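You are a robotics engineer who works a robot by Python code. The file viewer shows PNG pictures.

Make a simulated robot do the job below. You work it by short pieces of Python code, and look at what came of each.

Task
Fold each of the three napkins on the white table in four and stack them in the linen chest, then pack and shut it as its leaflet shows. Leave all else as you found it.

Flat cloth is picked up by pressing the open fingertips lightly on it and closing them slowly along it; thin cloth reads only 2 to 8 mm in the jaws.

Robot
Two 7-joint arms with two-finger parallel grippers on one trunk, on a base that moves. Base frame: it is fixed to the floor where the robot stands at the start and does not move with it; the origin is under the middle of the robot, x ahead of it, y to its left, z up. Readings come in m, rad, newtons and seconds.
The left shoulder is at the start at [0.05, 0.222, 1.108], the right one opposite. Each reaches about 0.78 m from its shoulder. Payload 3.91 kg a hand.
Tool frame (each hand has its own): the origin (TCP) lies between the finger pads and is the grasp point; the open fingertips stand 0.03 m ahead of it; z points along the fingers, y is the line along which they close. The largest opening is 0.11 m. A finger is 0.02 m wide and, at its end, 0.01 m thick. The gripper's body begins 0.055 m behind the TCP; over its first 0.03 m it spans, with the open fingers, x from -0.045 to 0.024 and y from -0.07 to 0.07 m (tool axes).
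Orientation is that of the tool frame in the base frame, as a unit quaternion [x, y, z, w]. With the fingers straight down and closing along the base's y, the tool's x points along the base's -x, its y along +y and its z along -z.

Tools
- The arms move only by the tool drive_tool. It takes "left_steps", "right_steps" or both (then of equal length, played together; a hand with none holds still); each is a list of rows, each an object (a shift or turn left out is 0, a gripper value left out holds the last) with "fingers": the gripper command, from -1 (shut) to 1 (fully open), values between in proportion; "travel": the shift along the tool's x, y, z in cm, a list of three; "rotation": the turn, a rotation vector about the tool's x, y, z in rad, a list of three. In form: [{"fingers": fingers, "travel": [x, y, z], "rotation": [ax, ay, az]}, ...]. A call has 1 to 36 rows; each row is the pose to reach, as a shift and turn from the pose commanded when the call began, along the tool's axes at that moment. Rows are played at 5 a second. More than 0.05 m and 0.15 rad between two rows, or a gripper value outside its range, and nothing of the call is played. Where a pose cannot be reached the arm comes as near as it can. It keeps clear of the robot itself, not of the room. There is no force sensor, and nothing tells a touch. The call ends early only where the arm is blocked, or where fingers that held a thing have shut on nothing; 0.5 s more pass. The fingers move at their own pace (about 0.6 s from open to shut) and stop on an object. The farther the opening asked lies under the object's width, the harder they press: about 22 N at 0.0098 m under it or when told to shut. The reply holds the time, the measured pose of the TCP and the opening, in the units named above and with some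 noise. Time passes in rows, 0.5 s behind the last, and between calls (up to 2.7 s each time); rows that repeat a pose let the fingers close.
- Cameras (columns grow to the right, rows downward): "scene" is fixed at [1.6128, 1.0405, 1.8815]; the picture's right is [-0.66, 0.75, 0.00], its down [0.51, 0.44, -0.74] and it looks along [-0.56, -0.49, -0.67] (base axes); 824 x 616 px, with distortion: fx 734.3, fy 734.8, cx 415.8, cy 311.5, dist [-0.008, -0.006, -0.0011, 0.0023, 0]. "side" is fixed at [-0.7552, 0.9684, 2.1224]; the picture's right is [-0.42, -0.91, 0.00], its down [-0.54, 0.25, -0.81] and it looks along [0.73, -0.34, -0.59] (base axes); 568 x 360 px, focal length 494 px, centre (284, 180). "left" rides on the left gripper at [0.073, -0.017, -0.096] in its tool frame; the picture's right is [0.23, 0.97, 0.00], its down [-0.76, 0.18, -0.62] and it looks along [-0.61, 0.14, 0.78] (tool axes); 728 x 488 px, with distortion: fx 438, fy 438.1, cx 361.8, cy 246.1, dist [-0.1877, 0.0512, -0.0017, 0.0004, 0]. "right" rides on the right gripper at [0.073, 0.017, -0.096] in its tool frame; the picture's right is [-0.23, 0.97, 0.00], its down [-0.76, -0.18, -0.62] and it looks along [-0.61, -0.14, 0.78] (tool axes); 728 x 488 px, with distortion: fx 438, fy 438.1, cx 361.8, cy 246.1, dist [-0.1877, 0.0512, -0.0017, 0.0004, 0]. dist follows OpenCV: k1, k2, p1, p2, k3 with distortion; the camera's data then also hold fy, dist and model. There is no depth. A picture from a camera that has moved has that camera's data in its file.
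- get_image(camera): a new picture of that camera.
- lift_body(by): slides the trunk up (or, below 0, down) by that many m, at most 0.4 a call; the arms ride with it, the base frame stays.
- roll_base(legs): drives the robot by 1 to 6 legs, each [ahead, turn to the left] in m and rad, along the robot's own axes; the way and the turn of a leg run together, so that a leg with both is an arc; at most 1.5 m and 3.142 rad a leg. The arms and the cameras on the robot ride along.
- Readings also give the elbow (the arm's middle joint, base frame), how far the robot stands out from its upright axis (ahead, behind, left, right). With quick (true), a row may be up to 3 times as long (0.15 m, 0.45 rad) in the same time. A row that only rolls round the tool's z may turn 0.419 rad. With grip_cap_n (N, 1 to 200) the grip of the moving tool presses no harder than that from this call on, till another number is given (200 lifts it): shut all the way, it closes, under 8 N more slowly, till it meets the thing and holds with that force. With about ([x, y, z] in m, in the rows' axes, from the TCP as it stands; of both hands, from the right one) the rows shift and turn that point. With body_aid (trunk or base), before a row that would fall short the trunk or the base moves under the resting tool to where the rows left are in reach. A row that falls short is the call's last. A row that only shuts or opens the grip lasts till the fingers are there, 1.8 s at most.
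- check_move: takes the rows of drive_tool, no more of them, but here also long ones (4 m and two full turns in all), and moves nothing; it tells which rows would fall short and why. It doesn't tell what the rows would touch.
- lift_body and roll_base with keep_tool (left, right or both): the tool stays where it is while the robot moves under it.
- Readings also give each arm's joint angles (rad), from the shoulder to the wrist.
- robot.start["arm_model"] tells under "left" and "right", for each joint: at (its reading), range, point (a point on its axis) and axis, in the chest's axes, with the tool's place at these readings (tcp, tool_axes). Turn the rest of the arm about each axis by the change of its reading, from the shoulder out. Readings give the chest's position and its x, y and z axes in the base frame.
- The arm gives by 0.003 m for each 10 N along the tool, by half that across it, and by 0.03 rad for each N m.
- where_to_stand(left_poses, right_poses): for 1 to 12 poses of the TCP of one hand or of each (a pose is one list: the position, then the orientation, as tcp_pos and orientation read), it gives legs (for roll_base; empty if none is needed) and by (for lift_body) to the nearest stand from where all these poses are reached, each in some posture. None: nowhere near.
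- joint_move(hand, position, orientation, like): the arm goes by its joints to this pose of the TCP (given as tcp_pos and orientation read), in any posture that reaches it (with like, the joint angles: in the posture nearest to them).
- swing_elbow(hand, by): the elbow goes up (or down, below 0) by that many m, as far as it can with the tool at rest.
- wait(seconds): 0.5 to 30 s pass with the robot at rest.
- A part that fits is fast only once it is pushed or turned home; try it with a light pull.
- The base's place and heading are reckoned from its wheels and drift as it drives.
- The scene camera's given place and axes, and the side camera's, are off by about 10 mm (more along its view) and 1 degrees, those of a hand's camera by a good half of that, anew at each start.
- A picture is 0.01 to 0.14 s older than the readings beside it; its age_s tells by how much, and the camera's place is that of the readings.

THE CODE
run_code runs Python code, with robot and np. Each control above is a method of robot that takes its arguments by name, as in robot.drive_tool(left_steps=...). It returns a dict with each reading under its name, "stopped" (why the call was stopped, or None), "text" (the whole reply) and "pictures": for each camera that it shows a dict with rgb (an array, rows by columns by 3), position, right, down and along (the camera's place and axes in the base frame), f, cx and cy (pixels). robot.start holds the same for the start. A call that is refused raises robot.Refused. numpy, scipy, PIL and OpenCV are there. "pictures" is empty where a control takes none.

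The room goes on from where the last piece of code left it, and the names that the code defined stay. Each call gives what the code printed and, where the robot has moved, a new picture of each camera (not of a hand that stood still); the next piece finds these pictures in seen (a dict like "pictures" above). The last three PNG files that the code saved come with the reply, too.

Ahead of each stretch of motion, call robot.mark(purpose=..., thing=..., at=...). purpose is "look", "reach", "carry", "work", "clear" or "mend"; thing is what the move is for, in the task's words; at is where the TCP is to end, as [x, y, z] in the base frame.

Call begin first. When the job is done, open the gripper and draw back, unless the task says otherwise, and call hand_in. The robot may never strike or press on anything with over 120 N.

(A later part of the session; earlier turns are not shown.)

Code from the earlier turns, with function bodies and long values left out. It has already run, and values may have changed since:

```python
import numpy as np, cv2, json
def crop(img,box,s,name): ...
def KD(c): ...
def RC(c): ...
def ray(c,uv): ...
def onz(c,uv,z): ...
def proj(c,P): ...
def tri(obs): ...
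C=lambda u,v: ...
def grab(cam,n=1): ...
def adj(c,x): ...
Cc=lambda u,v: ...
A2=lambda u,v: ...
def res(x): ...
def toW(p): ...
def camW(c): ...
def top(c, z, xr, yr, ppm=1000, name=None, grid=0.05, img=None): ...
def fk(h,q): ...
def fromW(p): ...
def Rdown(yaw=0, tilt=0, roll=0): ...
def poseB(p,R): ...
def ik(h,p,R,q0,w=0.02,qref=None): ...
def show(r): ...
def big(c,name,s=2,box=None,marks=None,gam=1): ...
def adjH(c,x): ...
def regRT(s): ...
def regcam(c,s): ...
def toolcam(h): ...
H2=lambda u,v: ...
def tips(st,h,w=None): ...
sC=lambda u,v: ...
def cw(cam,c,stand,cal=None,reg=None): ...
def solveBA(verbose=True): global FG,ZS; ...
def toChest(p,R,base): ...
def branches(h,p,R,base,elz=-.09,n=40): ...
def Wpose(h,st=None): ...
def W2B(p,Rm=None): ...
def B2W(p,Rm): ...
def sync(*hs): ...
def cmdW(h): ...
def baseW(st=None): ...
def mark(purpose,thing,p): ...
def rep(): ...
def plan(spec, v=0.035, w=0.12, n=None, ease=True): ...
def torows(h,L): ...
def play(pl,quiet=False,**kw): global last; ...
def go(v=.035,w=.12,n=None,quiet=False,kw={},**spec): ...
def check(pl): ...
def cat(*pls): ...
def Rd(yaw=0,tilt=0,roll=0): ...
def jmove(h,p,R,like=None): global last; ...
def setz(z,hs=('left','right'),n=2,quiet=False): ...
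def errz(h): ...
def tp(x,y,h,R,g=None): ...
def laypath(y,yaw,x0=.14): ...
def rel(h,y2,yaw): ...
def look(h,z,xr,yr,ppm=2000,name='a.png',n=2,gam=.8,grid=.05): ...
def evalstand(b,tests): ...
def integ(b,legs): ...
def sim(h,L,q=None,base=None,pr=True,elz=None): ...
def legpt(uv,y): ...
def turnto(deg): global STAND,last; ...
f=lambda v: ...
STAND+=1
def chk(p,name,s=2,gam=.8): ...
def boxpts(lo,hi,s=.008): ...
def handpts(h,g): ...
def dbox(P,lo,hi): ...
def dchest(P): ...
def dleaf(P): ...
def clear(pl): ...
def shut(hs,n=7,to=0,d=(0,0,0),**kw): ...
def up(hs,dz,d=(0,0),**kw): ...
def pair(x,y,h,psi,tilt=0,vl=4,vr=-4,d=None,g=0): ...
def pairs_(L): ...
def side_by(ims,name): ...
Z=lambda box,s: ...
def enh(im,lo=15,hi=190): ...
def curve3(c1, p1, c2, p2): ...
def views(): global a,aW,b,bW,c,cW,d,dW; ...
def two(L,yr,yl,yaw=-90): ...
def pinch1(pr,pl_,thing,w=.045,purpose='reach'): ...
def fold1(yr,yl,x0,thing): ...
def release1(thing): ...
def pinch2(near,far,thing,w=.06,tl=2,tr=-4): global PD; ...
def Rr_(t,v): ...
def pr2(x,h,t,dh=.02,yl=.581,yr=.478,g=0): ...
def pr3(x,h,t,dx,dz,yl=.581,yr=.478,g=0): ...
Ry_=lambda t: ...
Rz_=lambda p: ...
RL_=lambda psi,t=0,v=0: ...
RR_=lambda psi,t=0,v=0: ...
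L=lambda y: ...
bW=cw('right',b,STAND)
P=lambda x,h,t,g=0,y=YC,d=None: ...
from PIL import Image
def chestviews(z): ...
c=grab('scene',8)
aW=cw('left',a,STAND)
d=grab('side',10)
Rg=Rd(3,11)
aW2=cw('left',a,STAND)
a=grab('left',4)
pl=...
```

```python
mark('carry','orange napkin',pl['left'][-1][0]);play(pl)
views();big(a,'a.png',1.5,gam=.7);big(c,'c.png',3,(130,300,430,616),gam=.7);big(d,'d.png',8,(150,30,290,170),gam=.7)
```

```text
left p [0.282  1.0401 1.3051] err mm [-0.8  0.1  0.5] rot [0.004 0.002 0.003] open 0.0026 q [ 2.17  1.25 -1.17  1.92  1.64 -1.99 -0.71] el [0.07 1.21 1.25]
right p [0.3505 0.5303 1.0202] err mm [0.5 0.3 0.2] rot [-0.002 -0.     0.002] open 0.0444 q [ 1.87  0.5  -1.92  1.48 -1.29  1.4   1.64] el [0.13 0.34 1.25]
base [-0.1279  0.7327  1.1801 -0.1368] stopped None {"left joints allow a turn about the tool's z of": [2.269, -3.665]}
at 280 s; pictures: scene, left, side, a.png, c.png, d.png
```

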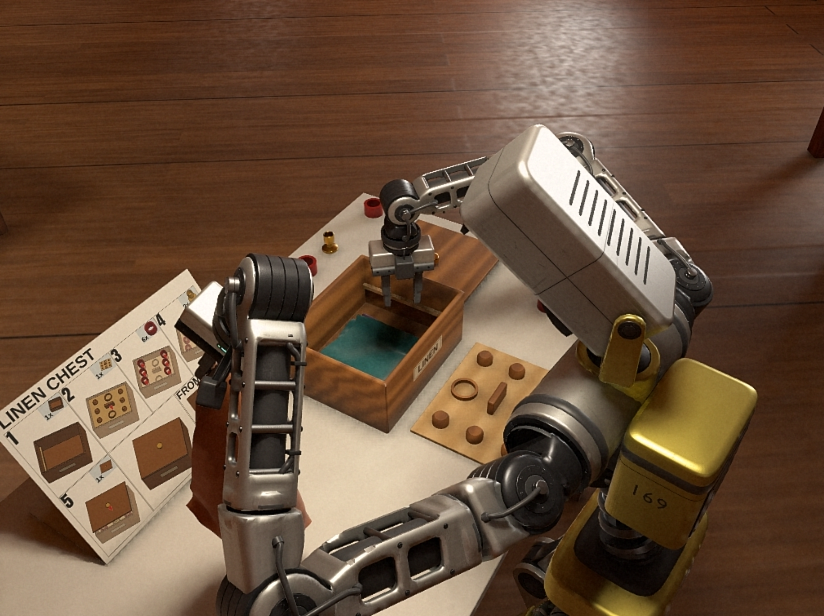

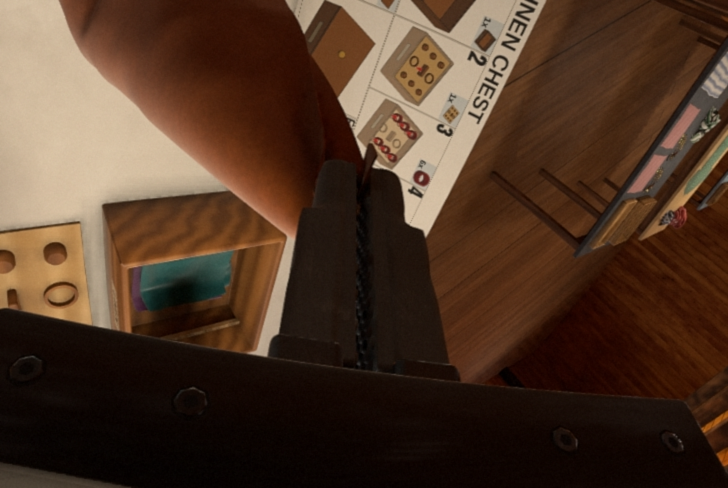

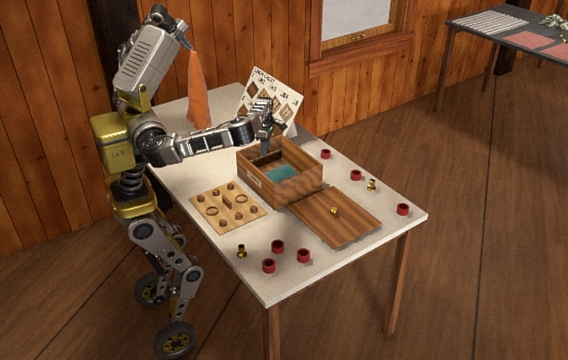

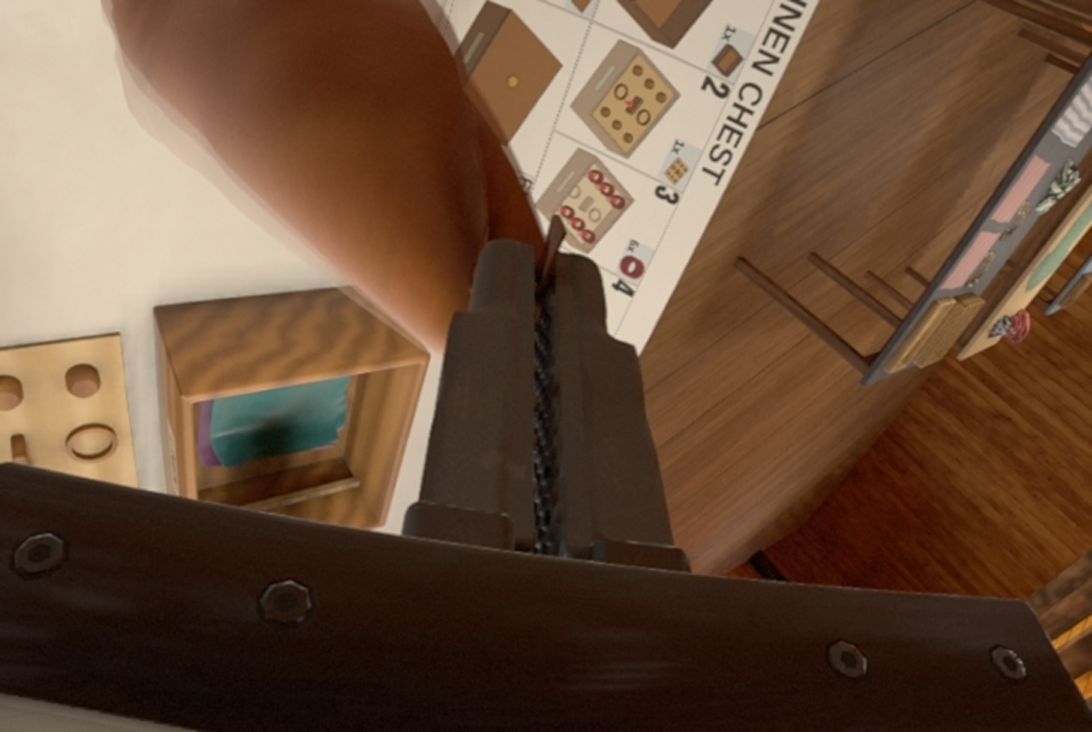

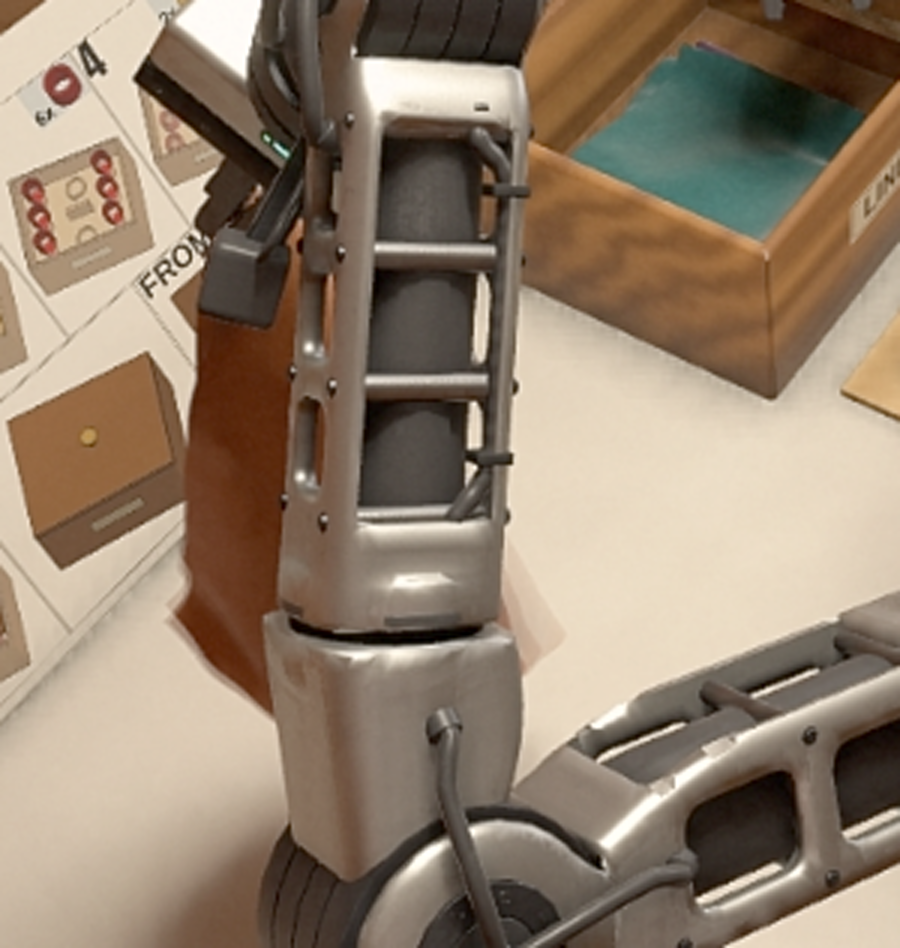

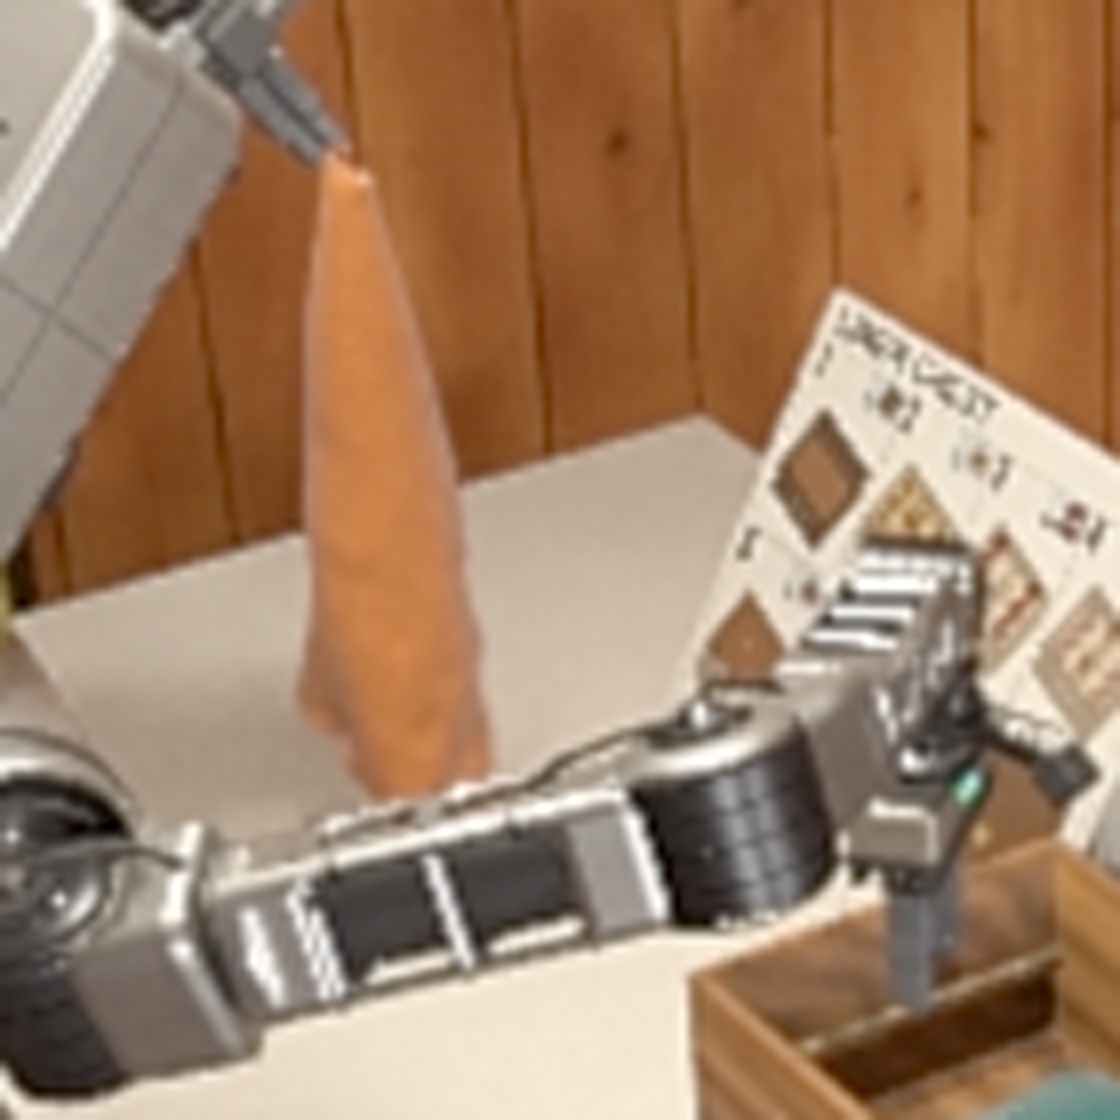

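```python
ims=[]
for i in range(3):
    c=grab('scene',1);ims.append(c['rgb'][400:616,150:360])
Image.fromarray(np.hstack(ims)).resize((210*3*2,216*2),Image.BICUBIC).save('c.png')
b=grab('right',2);big(b,'b.png',1.5,gam=.7)
a=grab('left',2);big(a,'a.png',1.5,gam=.6)
```

```text
at 283 s; pictures: c.png, b.png, a.png
```

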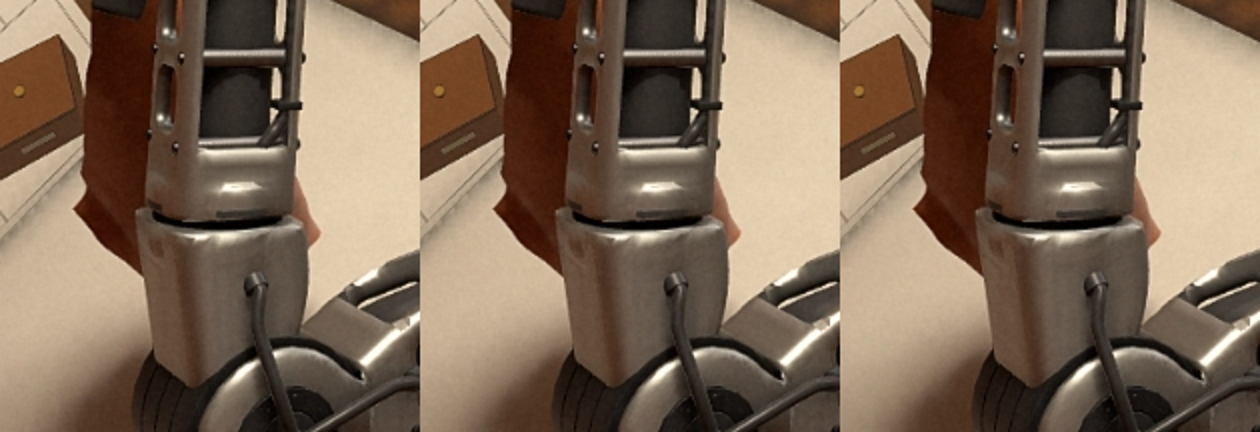

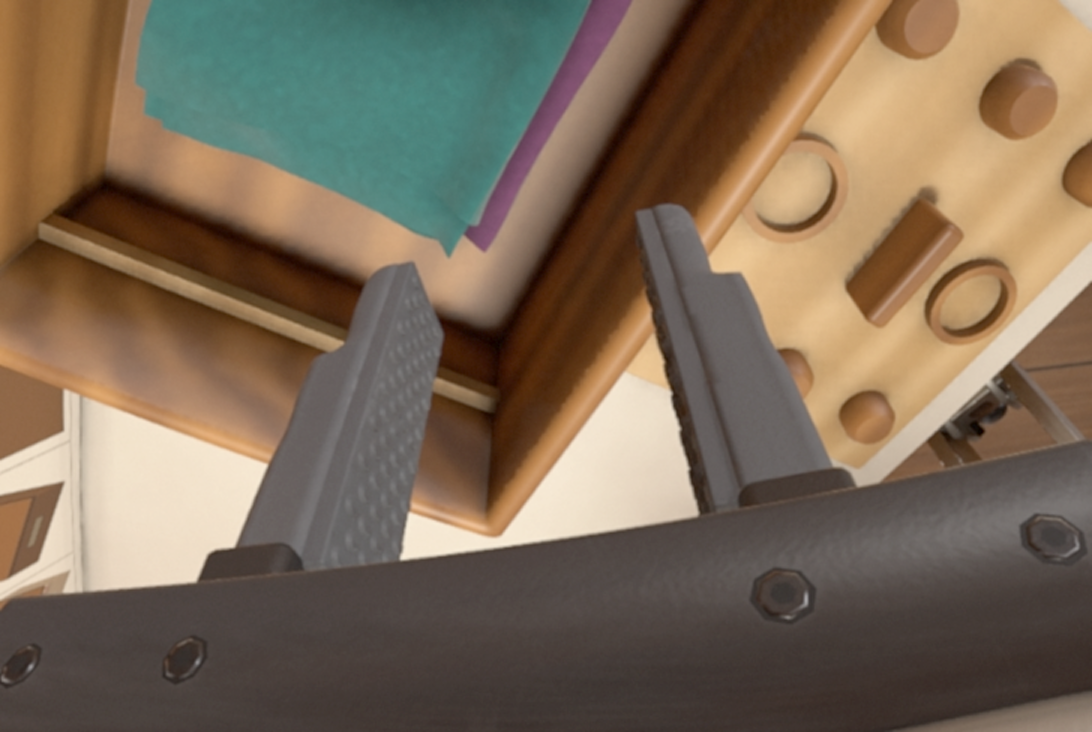

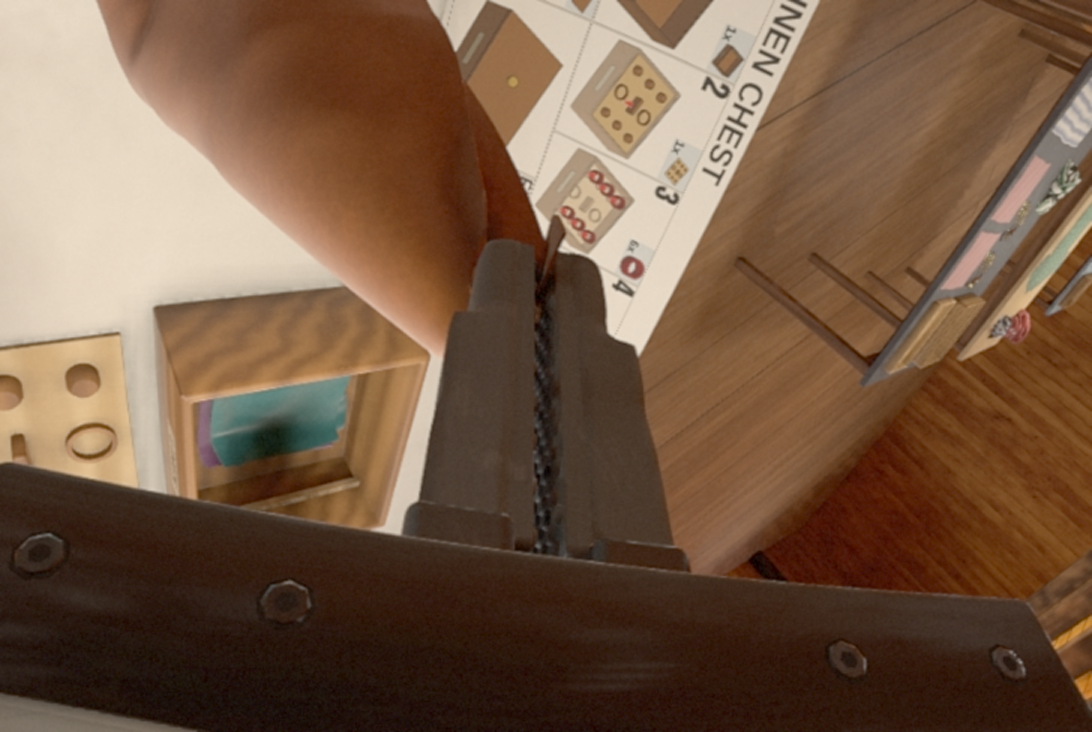

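```python
A0=np.array([.30,1.04,1.28]);cW=cw('scene',c,None);d=grab('side',6);dW=cw('side',d,None)
for uv in[(187,504),(310,519)]:
    for z in(.94,.96,.98,1.0):
        p=onz(cW,np.array([uv]),z)[0];print(uv,p,round(np.linalg.norm(p-A0),3),proj(dW,p))
big(d,'d.png',10,(165,40,245,150),gam=.7)
```

```text
(187, 504) [0.4176 1.0468 0.94  ] 0.36 [220.1938 109.2323]
(187, 504) [0.4046 1.0545 0.96  ] 0.337 [216.8008 105.7508]
(187, 504) [0.3915 1.0623 0.98  ] 0.314 [213.372  102.2327]
(187, 504) [0.3785 1.0701 1.    ] 0.292 [209.907   98.6773]
(310, 519) [0.2417 0.9728 0.94  ] 0.351 [195.0905 125.7021]
(310, 519) [0.2323 0.9821 0.96  ] 0.332 [191.932  121.7541]
(310, 519) [0.223  0.9914 0.98  ] 0.314 [188.7459 117.7715]
(310, 519) [0.2136 1.0008 1.    ] 0.296 [185.5319 113.754 ]
at 283 s; pictures: d.png
```

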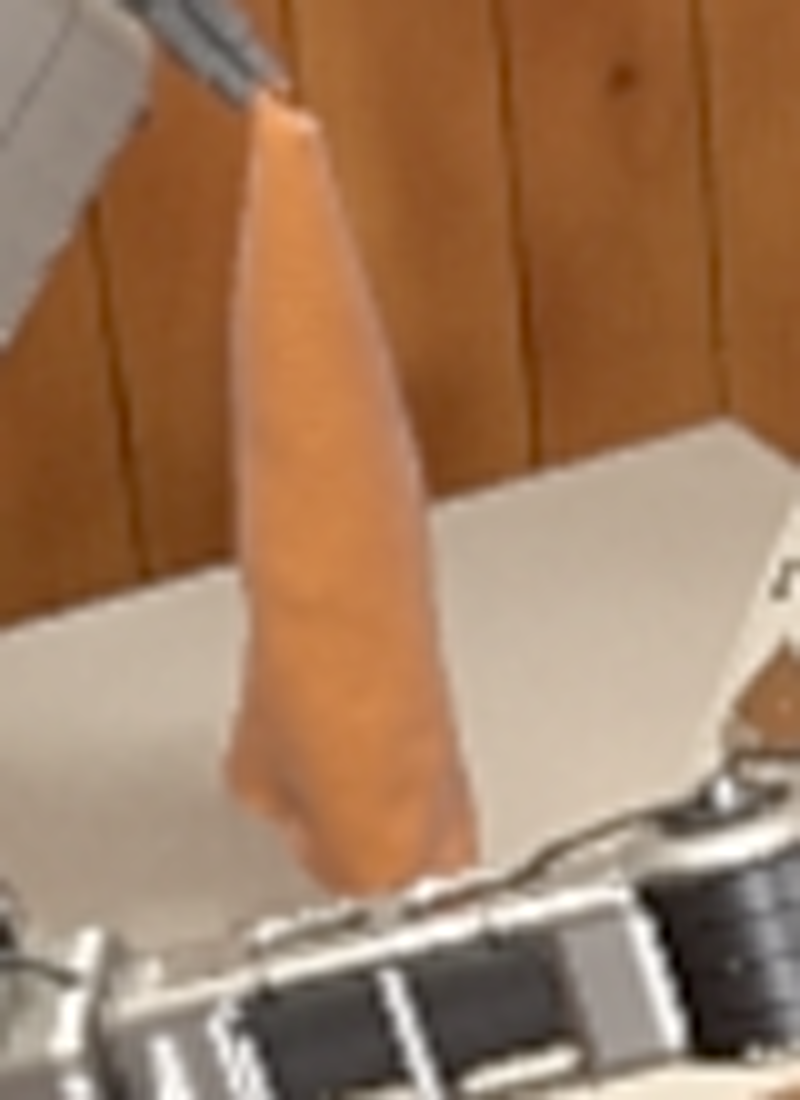

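```python
Rp=RR_(42,0,42)
pl=plan(dict(left=[tp(.33,.96,.48,Rd(-80,36)),tp(.36,.87,.48,Rd(-75,36))],right=[tp(.285,.62,.225,RR_(42,0,20),.06),tp(.228,.75,.245,Rp,.07)]),v=.014,w=.08);check(pl);clear(pl)
sim('right',pl['right'][::4]);sim('left',pl['left'][::4])
```

```text
32 every row is in reach
{'hh': (0.1292, 31), 'ch': (0.0605, 0), 'leaf': (0.2348, 0), 'zmin': (0.9906, 0)}
right [0.349 0.53  1.021] [ 1.87  0.51 -1.91  1.49 -1.3   1.4   1.61] 0.0 0.0 [0.13 0.34 1.25]
right [0.34  0.535 1.028] [ 1.89  0.55 -1.89  1.6  -1.36  1.35  1.39] 0.0 0.0 [0.12 0.33 1.26]
right [0.328 0.547 1.034] [ 1.9   0.6  -1.87  1.72 -1.42  1.31  1.17] 0.0 0.0 [0.11 0.32 1.26]
right [0.314 0.565 1.041] [ 1.91  0.63 -1.84  1.83 -1.46  1.26  0.96] 0.0 0.0 [0.11 0.32 1.26]
right [0.297 0.587 1.047] [ 1.91  0.65 -1.81  1.93 -1.48  1.21  0.74] 0.0 0.0 [0.1  0.31 1.26]
right [0.279 0.611 1.053] [ 1.9   0.65 -1.77  2.01 -1.5   1.16  0.52] 0.0 0.0 [0.1  0.31 1.26]
right [0.257 0.647 1.058] [ 1.89  0.64 -1.74  2.15 -1.65  1.06  0.7 ] 0.0 0.0 [0.11 0.31 1.26]
right [0.231 0.7   1.064] [ 1.85  0.53 -1.69  2.27 -1.91  1.04  1.02] 0.0 0.0 [0.13 0.34 1.25]
left [0.283 1.04  1.305] [ 2.17  1.26 -1.17  1.92  1.64 -1.98 -0.71] 0.0 0.0 [0.08 1.21 1.25]
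left [0.286 1.033 1.304] [ 2.16  1.24 -1.18  1.92  1.63 -1.98 -0.68] 0.0 0.0 [0.08 1.21 1.25]
left [0.291 1.021 1.304] [ 2.16  1.21 -1.18  1.92  1.63 -1.97 -0.63] 0.0 0.0 [0.09 1.2  1.25]
left [0.297 1.004 1.304] [ 2.15  1.16 -1.19  1.92  1.62 -1.95 -0.57] 0.0 0.0 [0.1  1.19 1.26]
left [0.304 0.984 1.304] [ 2.15  1.1  -1.2   1.91  1.61 -1.94 -0.5 ] 0.0 0.0 [0.11 1.18 1.27]
left [0.312 0.962 1.304] [ 2.14  1.04 -1.22  1.9   1.59 -1.93 -0.43] 0.0 0.0 [0.12 1.17 1.28]
left [0.321 0.934 1.304] [ 2.13  0.95 -1.24  1.87  1.57 -1.91 -0.35] 0.0 0.0 [0.14 1.15 1.29]
left [0.334 0.896 1.304] [ 2.12  0.83 -1.26  1.82  1.54 -1.9  -0.25] 0.0 0.0 [0.16 1.13 1.3 ]
at 283 s; pictures: scene, side
```

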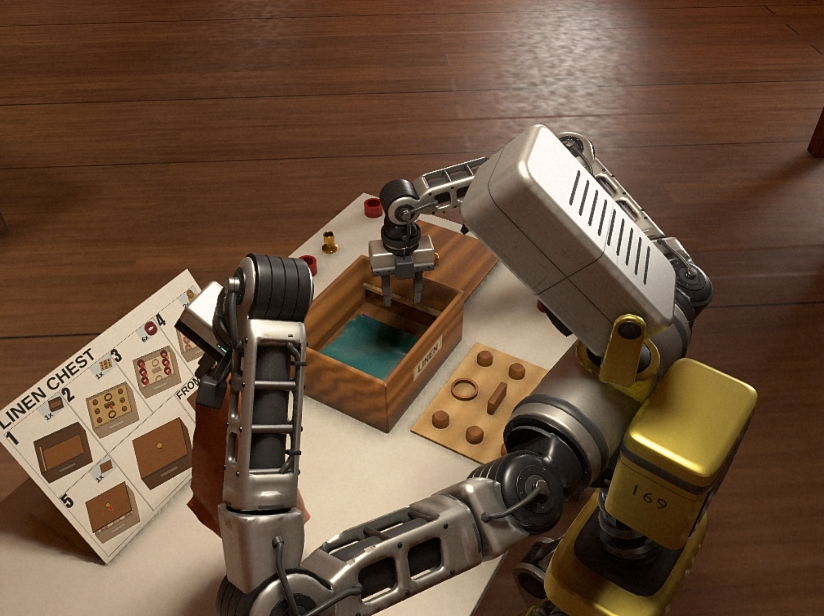

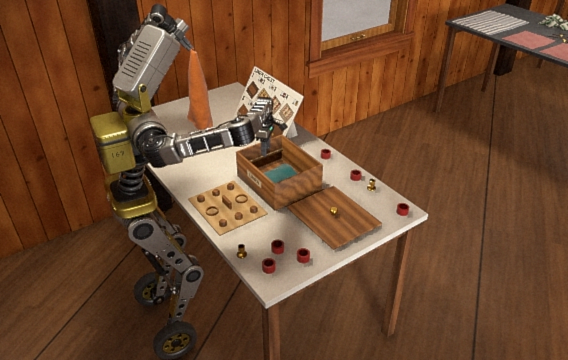

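```python
pl=plan(dict(left=[tp(.335,.945,.48,Rd(-79,36)),tp(.36,.87,.48,Rd(-75,36))],right=[tp(.28,.63,.225,RR_(62,0,22),.06),tp(.228,.75,.245,Rp,.07)]),v=.022,w=.12);check(pl);clear(pl)
mark('reach','orange napkin',pl['right'][-1][0]);play(pl)
b=grab('right',1);big(b,'b.png',1.5,gam=.7);c=grab('scene',2);big(c,'c.png',3,(200,230,500,560),gam=.7);d=grab('side',3);big(d,'d.png',8,(170,50,290,190),gam=.7)
```

```text
24 every row is in reach
{'hh': (0.1292, 23), 'ch': (0.0606, 0), 'leaf': (0.2345, 0), 'zmin': (0.9904, 0)}
left p [0.3425 0.8702 1.3041] err mm [ 0.1  0.2 -0.2] rot [-0.    -0.002 -0.005] open 0.0026 q [ 2.2   0.76 -1.39  1.77  1.57 -1.81 -0.2 ] el [0.16 1.11 1.32]
right p [0.2126 0.7368 1.0673] err mm [-0.5  0.2  0. ] rot [-0.002 -0.001  0.004] open 0.0696 q [ 1.85  0.42 -1.68  2.32 -2.08  1.07  1.24] el [0.15 0.37 1.25]
base [-0.1279  0.7325  1.1789 -0.1368] stopped None {"left joints allow a turn about the tool's z of": [2.793, -3.142], "right joints allow a turn about the tool's z of": [2.618, -5.585]}
at 290 s; pictures: scene, right, left, side, b.png, c.png, d.png
```

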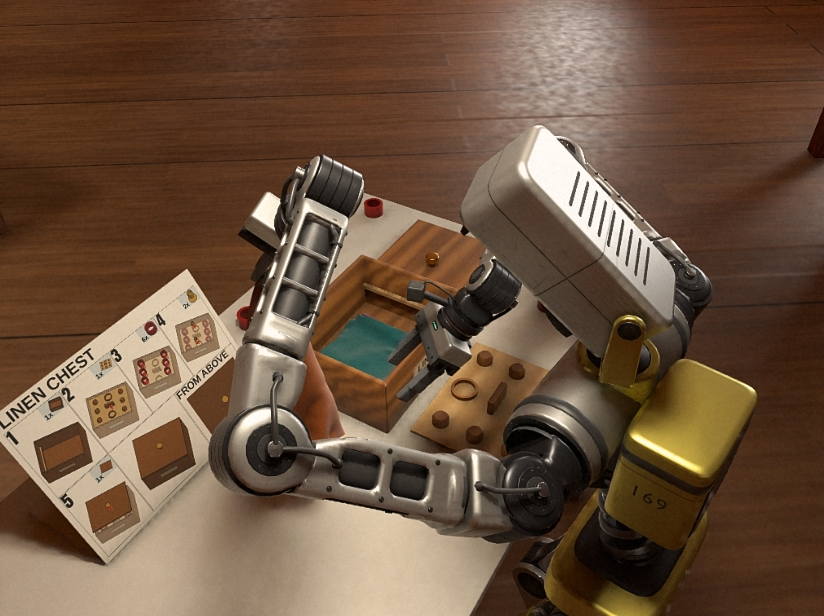

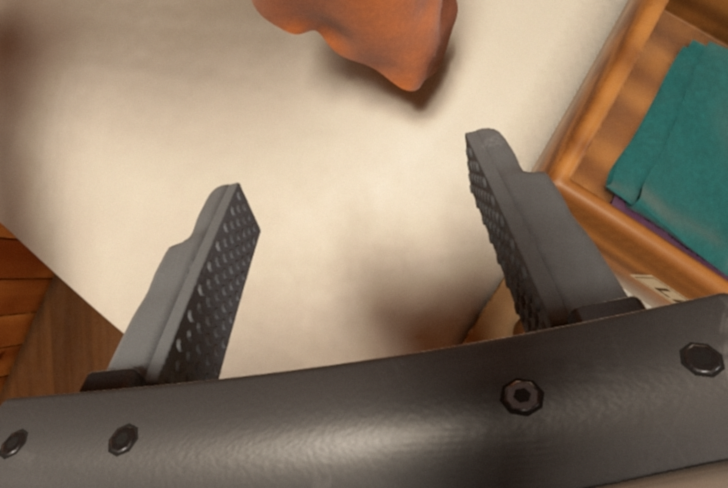

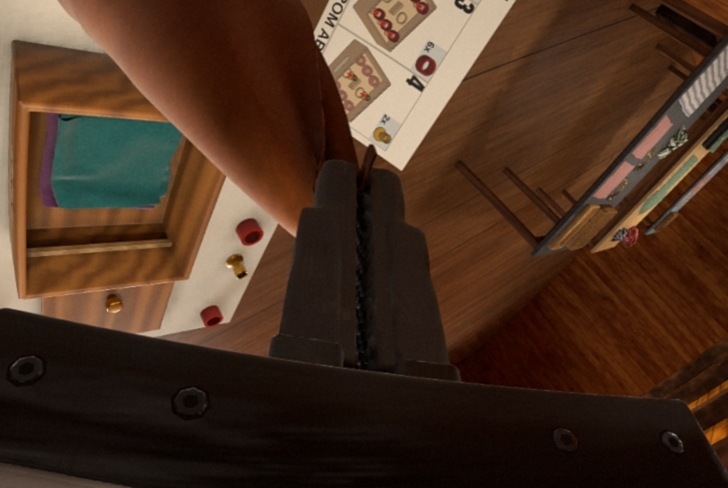

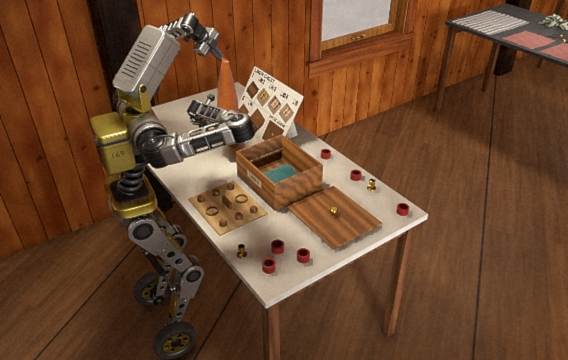

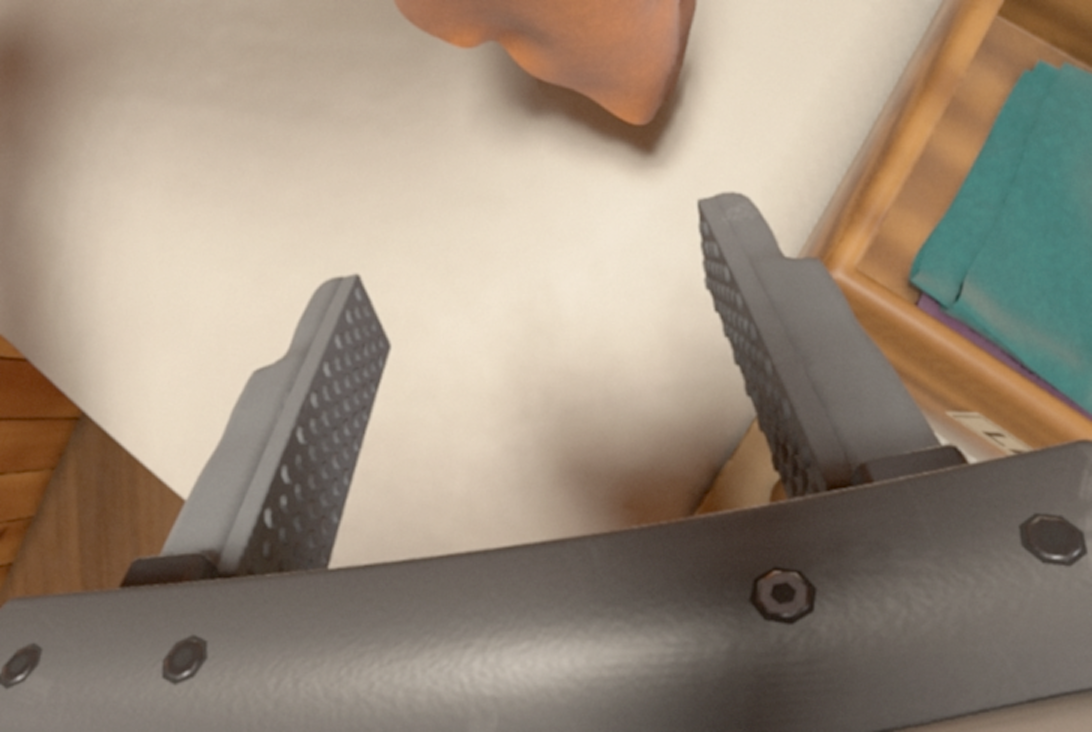

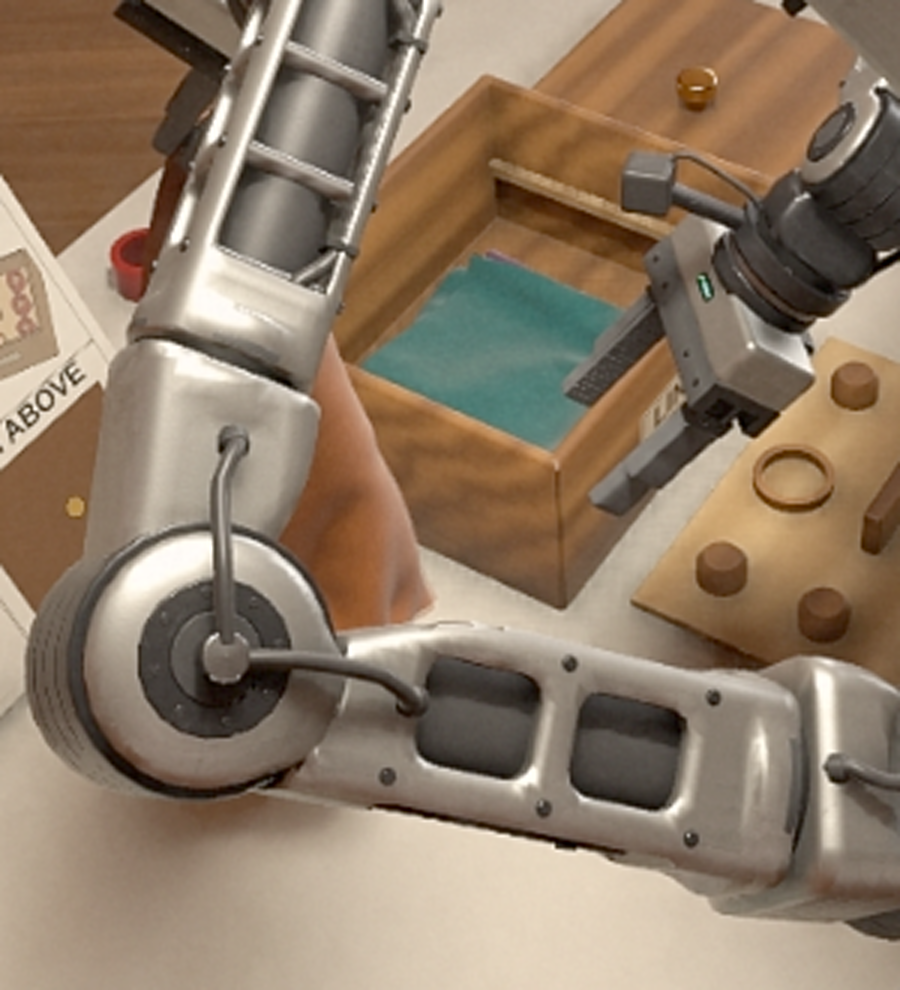

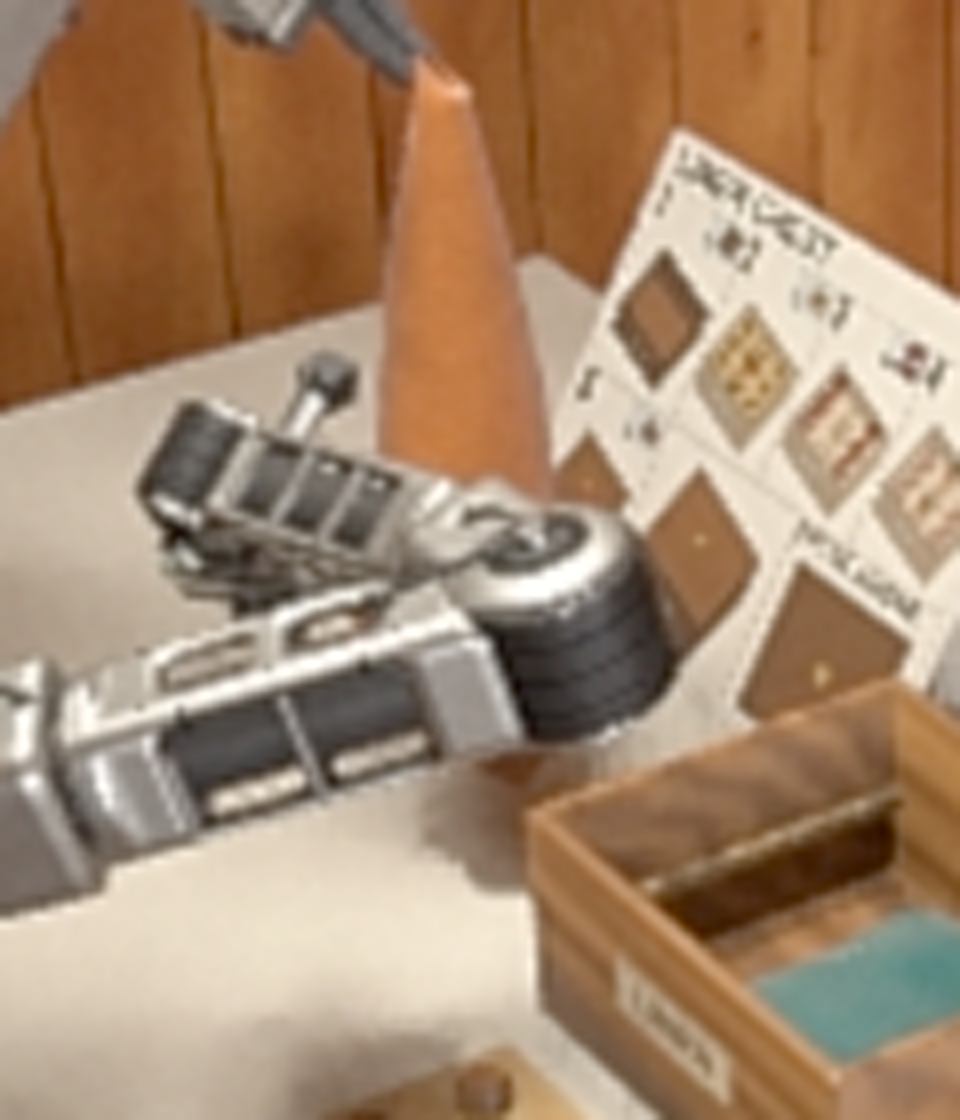

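```python
views();big(b,'b.png',4,(230,0,490,140),gam=.7);big(c,'c.png',8,(280,330,380,450),gam=.7)
print(tri([(cW,np.array([344,433])),(bW,np.array([428,83]))]))
A0=np.array([.36,.87,1.28])
for uv in[(428,83),(315,31),(268,5),(380,66),(460,5)]:
    for z in(.9,.95,1.0):
        p=onz(bW,np.array([uv]),z)[0];print(uv,p,round(np.linalg.norm(p-A0),3),proj(cW,p))
```

```text
(array([0.3215, 0.7807, 0.8893]), [0.0043, 0.0043])
(428, 83) [0.3219 0.7793 0.9   ] 0.393 [341.6961 427.116 ]
(428, 83) [0.3031 0.7678 0.95  ] 0.35 [352.7366 407.8985]
(428, 83) [0.2842 0.7563 1.    ] 0.312 [364.3919 387.6154]
(315, 31) [0.3183 0.8687 0.9   ] 0.382 [312.5852 464.4656]
(315, 31) [0.3001 0.8412 0.95  ] 0.337 [328.8437 438.3452]
(315, 31) [0.2819 0.8136 1.    ] 0.296 [345.7471 411.1962]
(268, 5) [0.3208 0.9134 0.9   ] 0.384 [294.8564 483.3508]
(268, 5) [0.3022 0.8778 0.95  ] 0.335 [314.3903 453.5697]
(268, 5) [0.2835 0.8422 1.    ] 0.292 [334.5456 422.8507]
(380, 66) [0.3168 0.8136 0.9   ] 0.387 [332.6239 441.9306]
(380, 66) [0.2989 0.796  0.95  ] 0.344 [345.2949 420.029 ]
(380, 66) [0.281  0.7783 1.    ] 0.305 [358.5898 397.0544]
(460, 5) [0.3829 0.7897 0.9   ] 0.389 [309.7087 417.3283]
(460, 5) [0.353  0.7763 0.95  ] 0.343 [325.6231 399.8521]
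(460, 5) [0.3232 0.763  1.    ] 0.302 [342.4944 381.3277]
at 292 s; pictures: b.png, c.png
```

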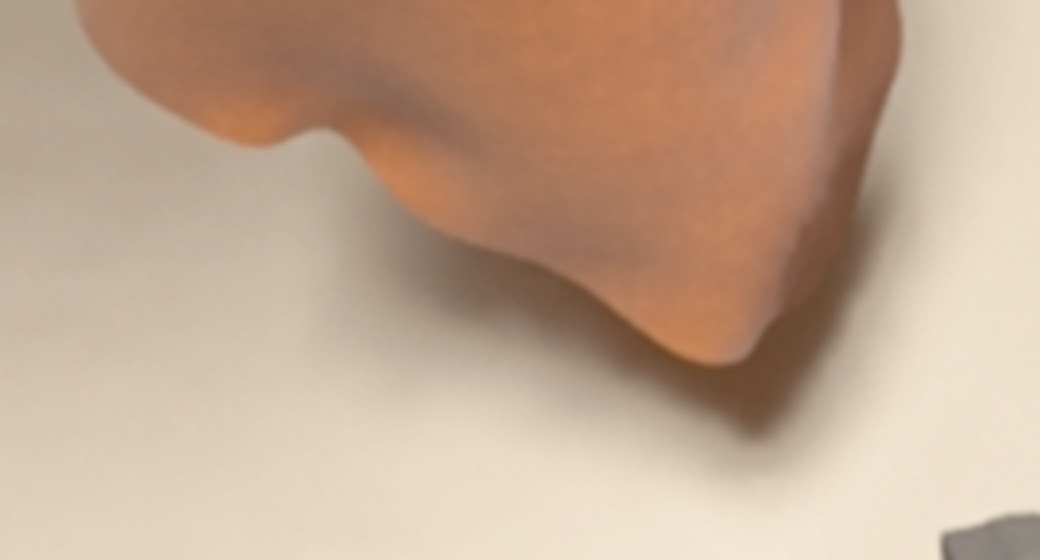

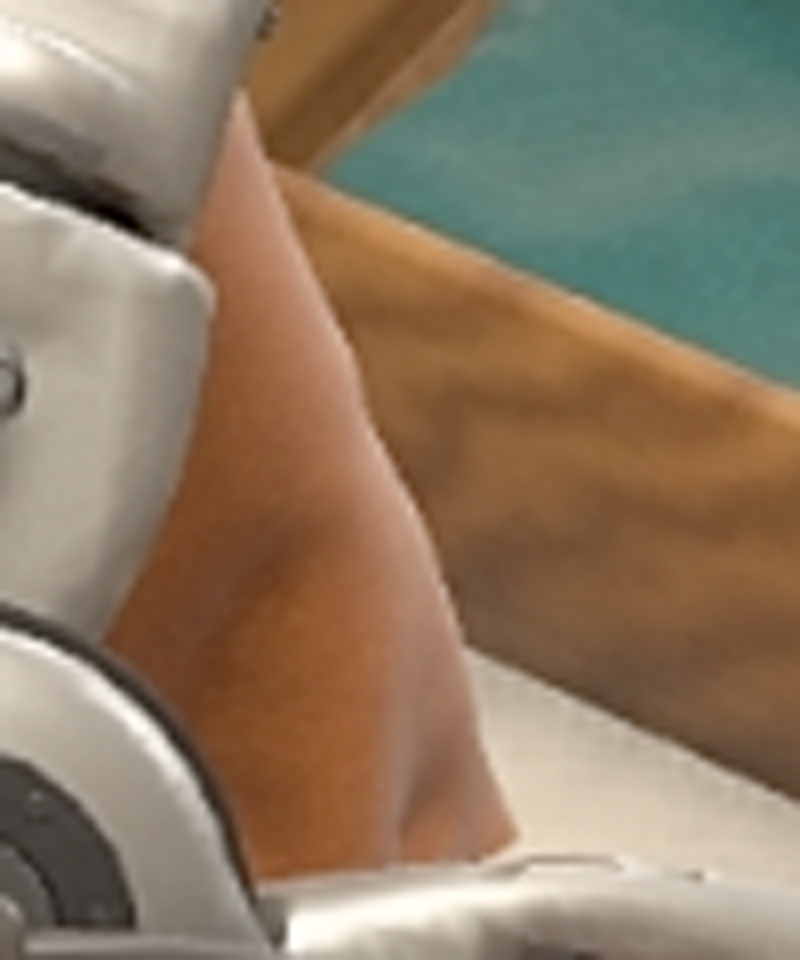

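```python
pl=plan(dict(left=[tp(.35,.865,.485,Rd(-145,35)),tp(.345,.86,.49,Rd(-220,34))]),v=.02,w=.13);check(pl);clear(pl)
sim('left',pl['left'][::4]+pl['left'][-1:]);
```

```text
21 every row is in reach
{'hh': (0.1256, 16), 'ch': (0.3847, 1), 'leaf': (0.3829, 0), 'zmin': (1.2734, 0)}
left [0.342 0.87  1.305] [ 2.21  0.76 -1.39  1.77  1.58 -1.82 -0.26] 0.0 0.0 [0.16 1.11 1.32]
left [0.337 0.868 1.307] [ 2.21  0.76 -1.38  1.77  1.59 -1.83 -0.76] 0.0 0.0 [0.16 1.11 1.32]
left [0.334 0.866 1.309] [ 2.22  0.75 -1.38  1.77  1.6  -1.85 -1.25] 0.0 0.0 [0.16 1.11 1.32]
left [0.331 0.864 1.311] [ 2.22  0.74 -1.37  1.76  1.61 -1.86 -1.76] 0.0 0.0 [0.16 1.11 1.32]
left [0.329 0.862 1.313] [ 2.22  0.73 -1.36  1.75  1.61 -1.87 -2.26] 0.0 0.0 [0.16 1.1  1.32]
left [0.328 0.86  1.315] [ 2.22  0.72 -1.35  1.74  1.62 -1.88 -2.7 ] 0.0 0.0 [0.16 1.1  1.32]
left [0.328 0.86  1.315] [ 2.22  0.72 -1.35  1.74  1.62 -1.88 -2.7 ] 0.0 0.0 [0.16 1.1  1.32]
at 292 s; pictures: scene, side
```

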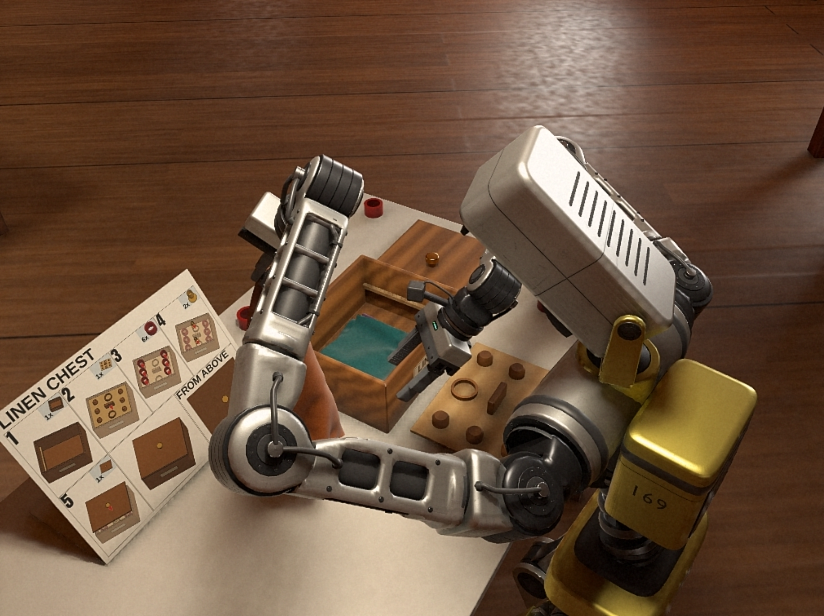

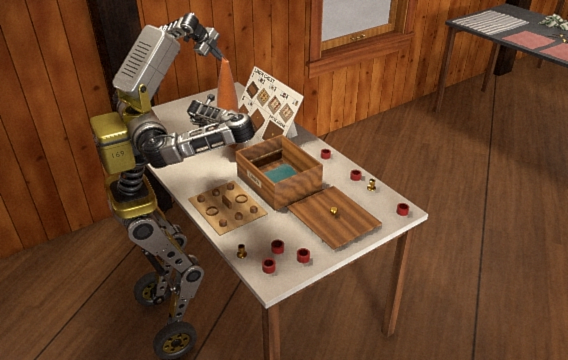

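```python
mark('work','orange napkin',pl['left'][-1][0]);play(pl)
b=grab('right',1);big(b,'b.png',1.5,gam=.7);c=grab('scene',1);big(c,'c.png',3,(200,230,500,560),gam=.7);d=grab('side',2);big(d,'d.png',8,(170,50,290,190),gam=.7)
```

```text
left p [0.3282 0.8605 1.3151] err mm [0.  0.5 0.2] rot [ 0.002 -0.001  0.001] open 0.0026 q [ 2.25  0.72 -1.4   1.74  1.64 -1.85 -2.71] el [0.16 1.1  1.33]
right p [0.2131 0.7367 1.0674] err mm [0.  0.1 0.1] rot [-0.003 -0.002  0.006] open 0.0696 q [ 1.85  0.42 -1.68  2.32 -2.08  1.07  1.24] el [0.15 0.37 1.25]
base [-0.1279  0.7327  1.1788 -0.1368] stopped None {"left joints allow a turn about the tool's z of": [0.175, -5.76]}
at 298 s; pictures: scene, left, side, b.png, c.png, d.png
```

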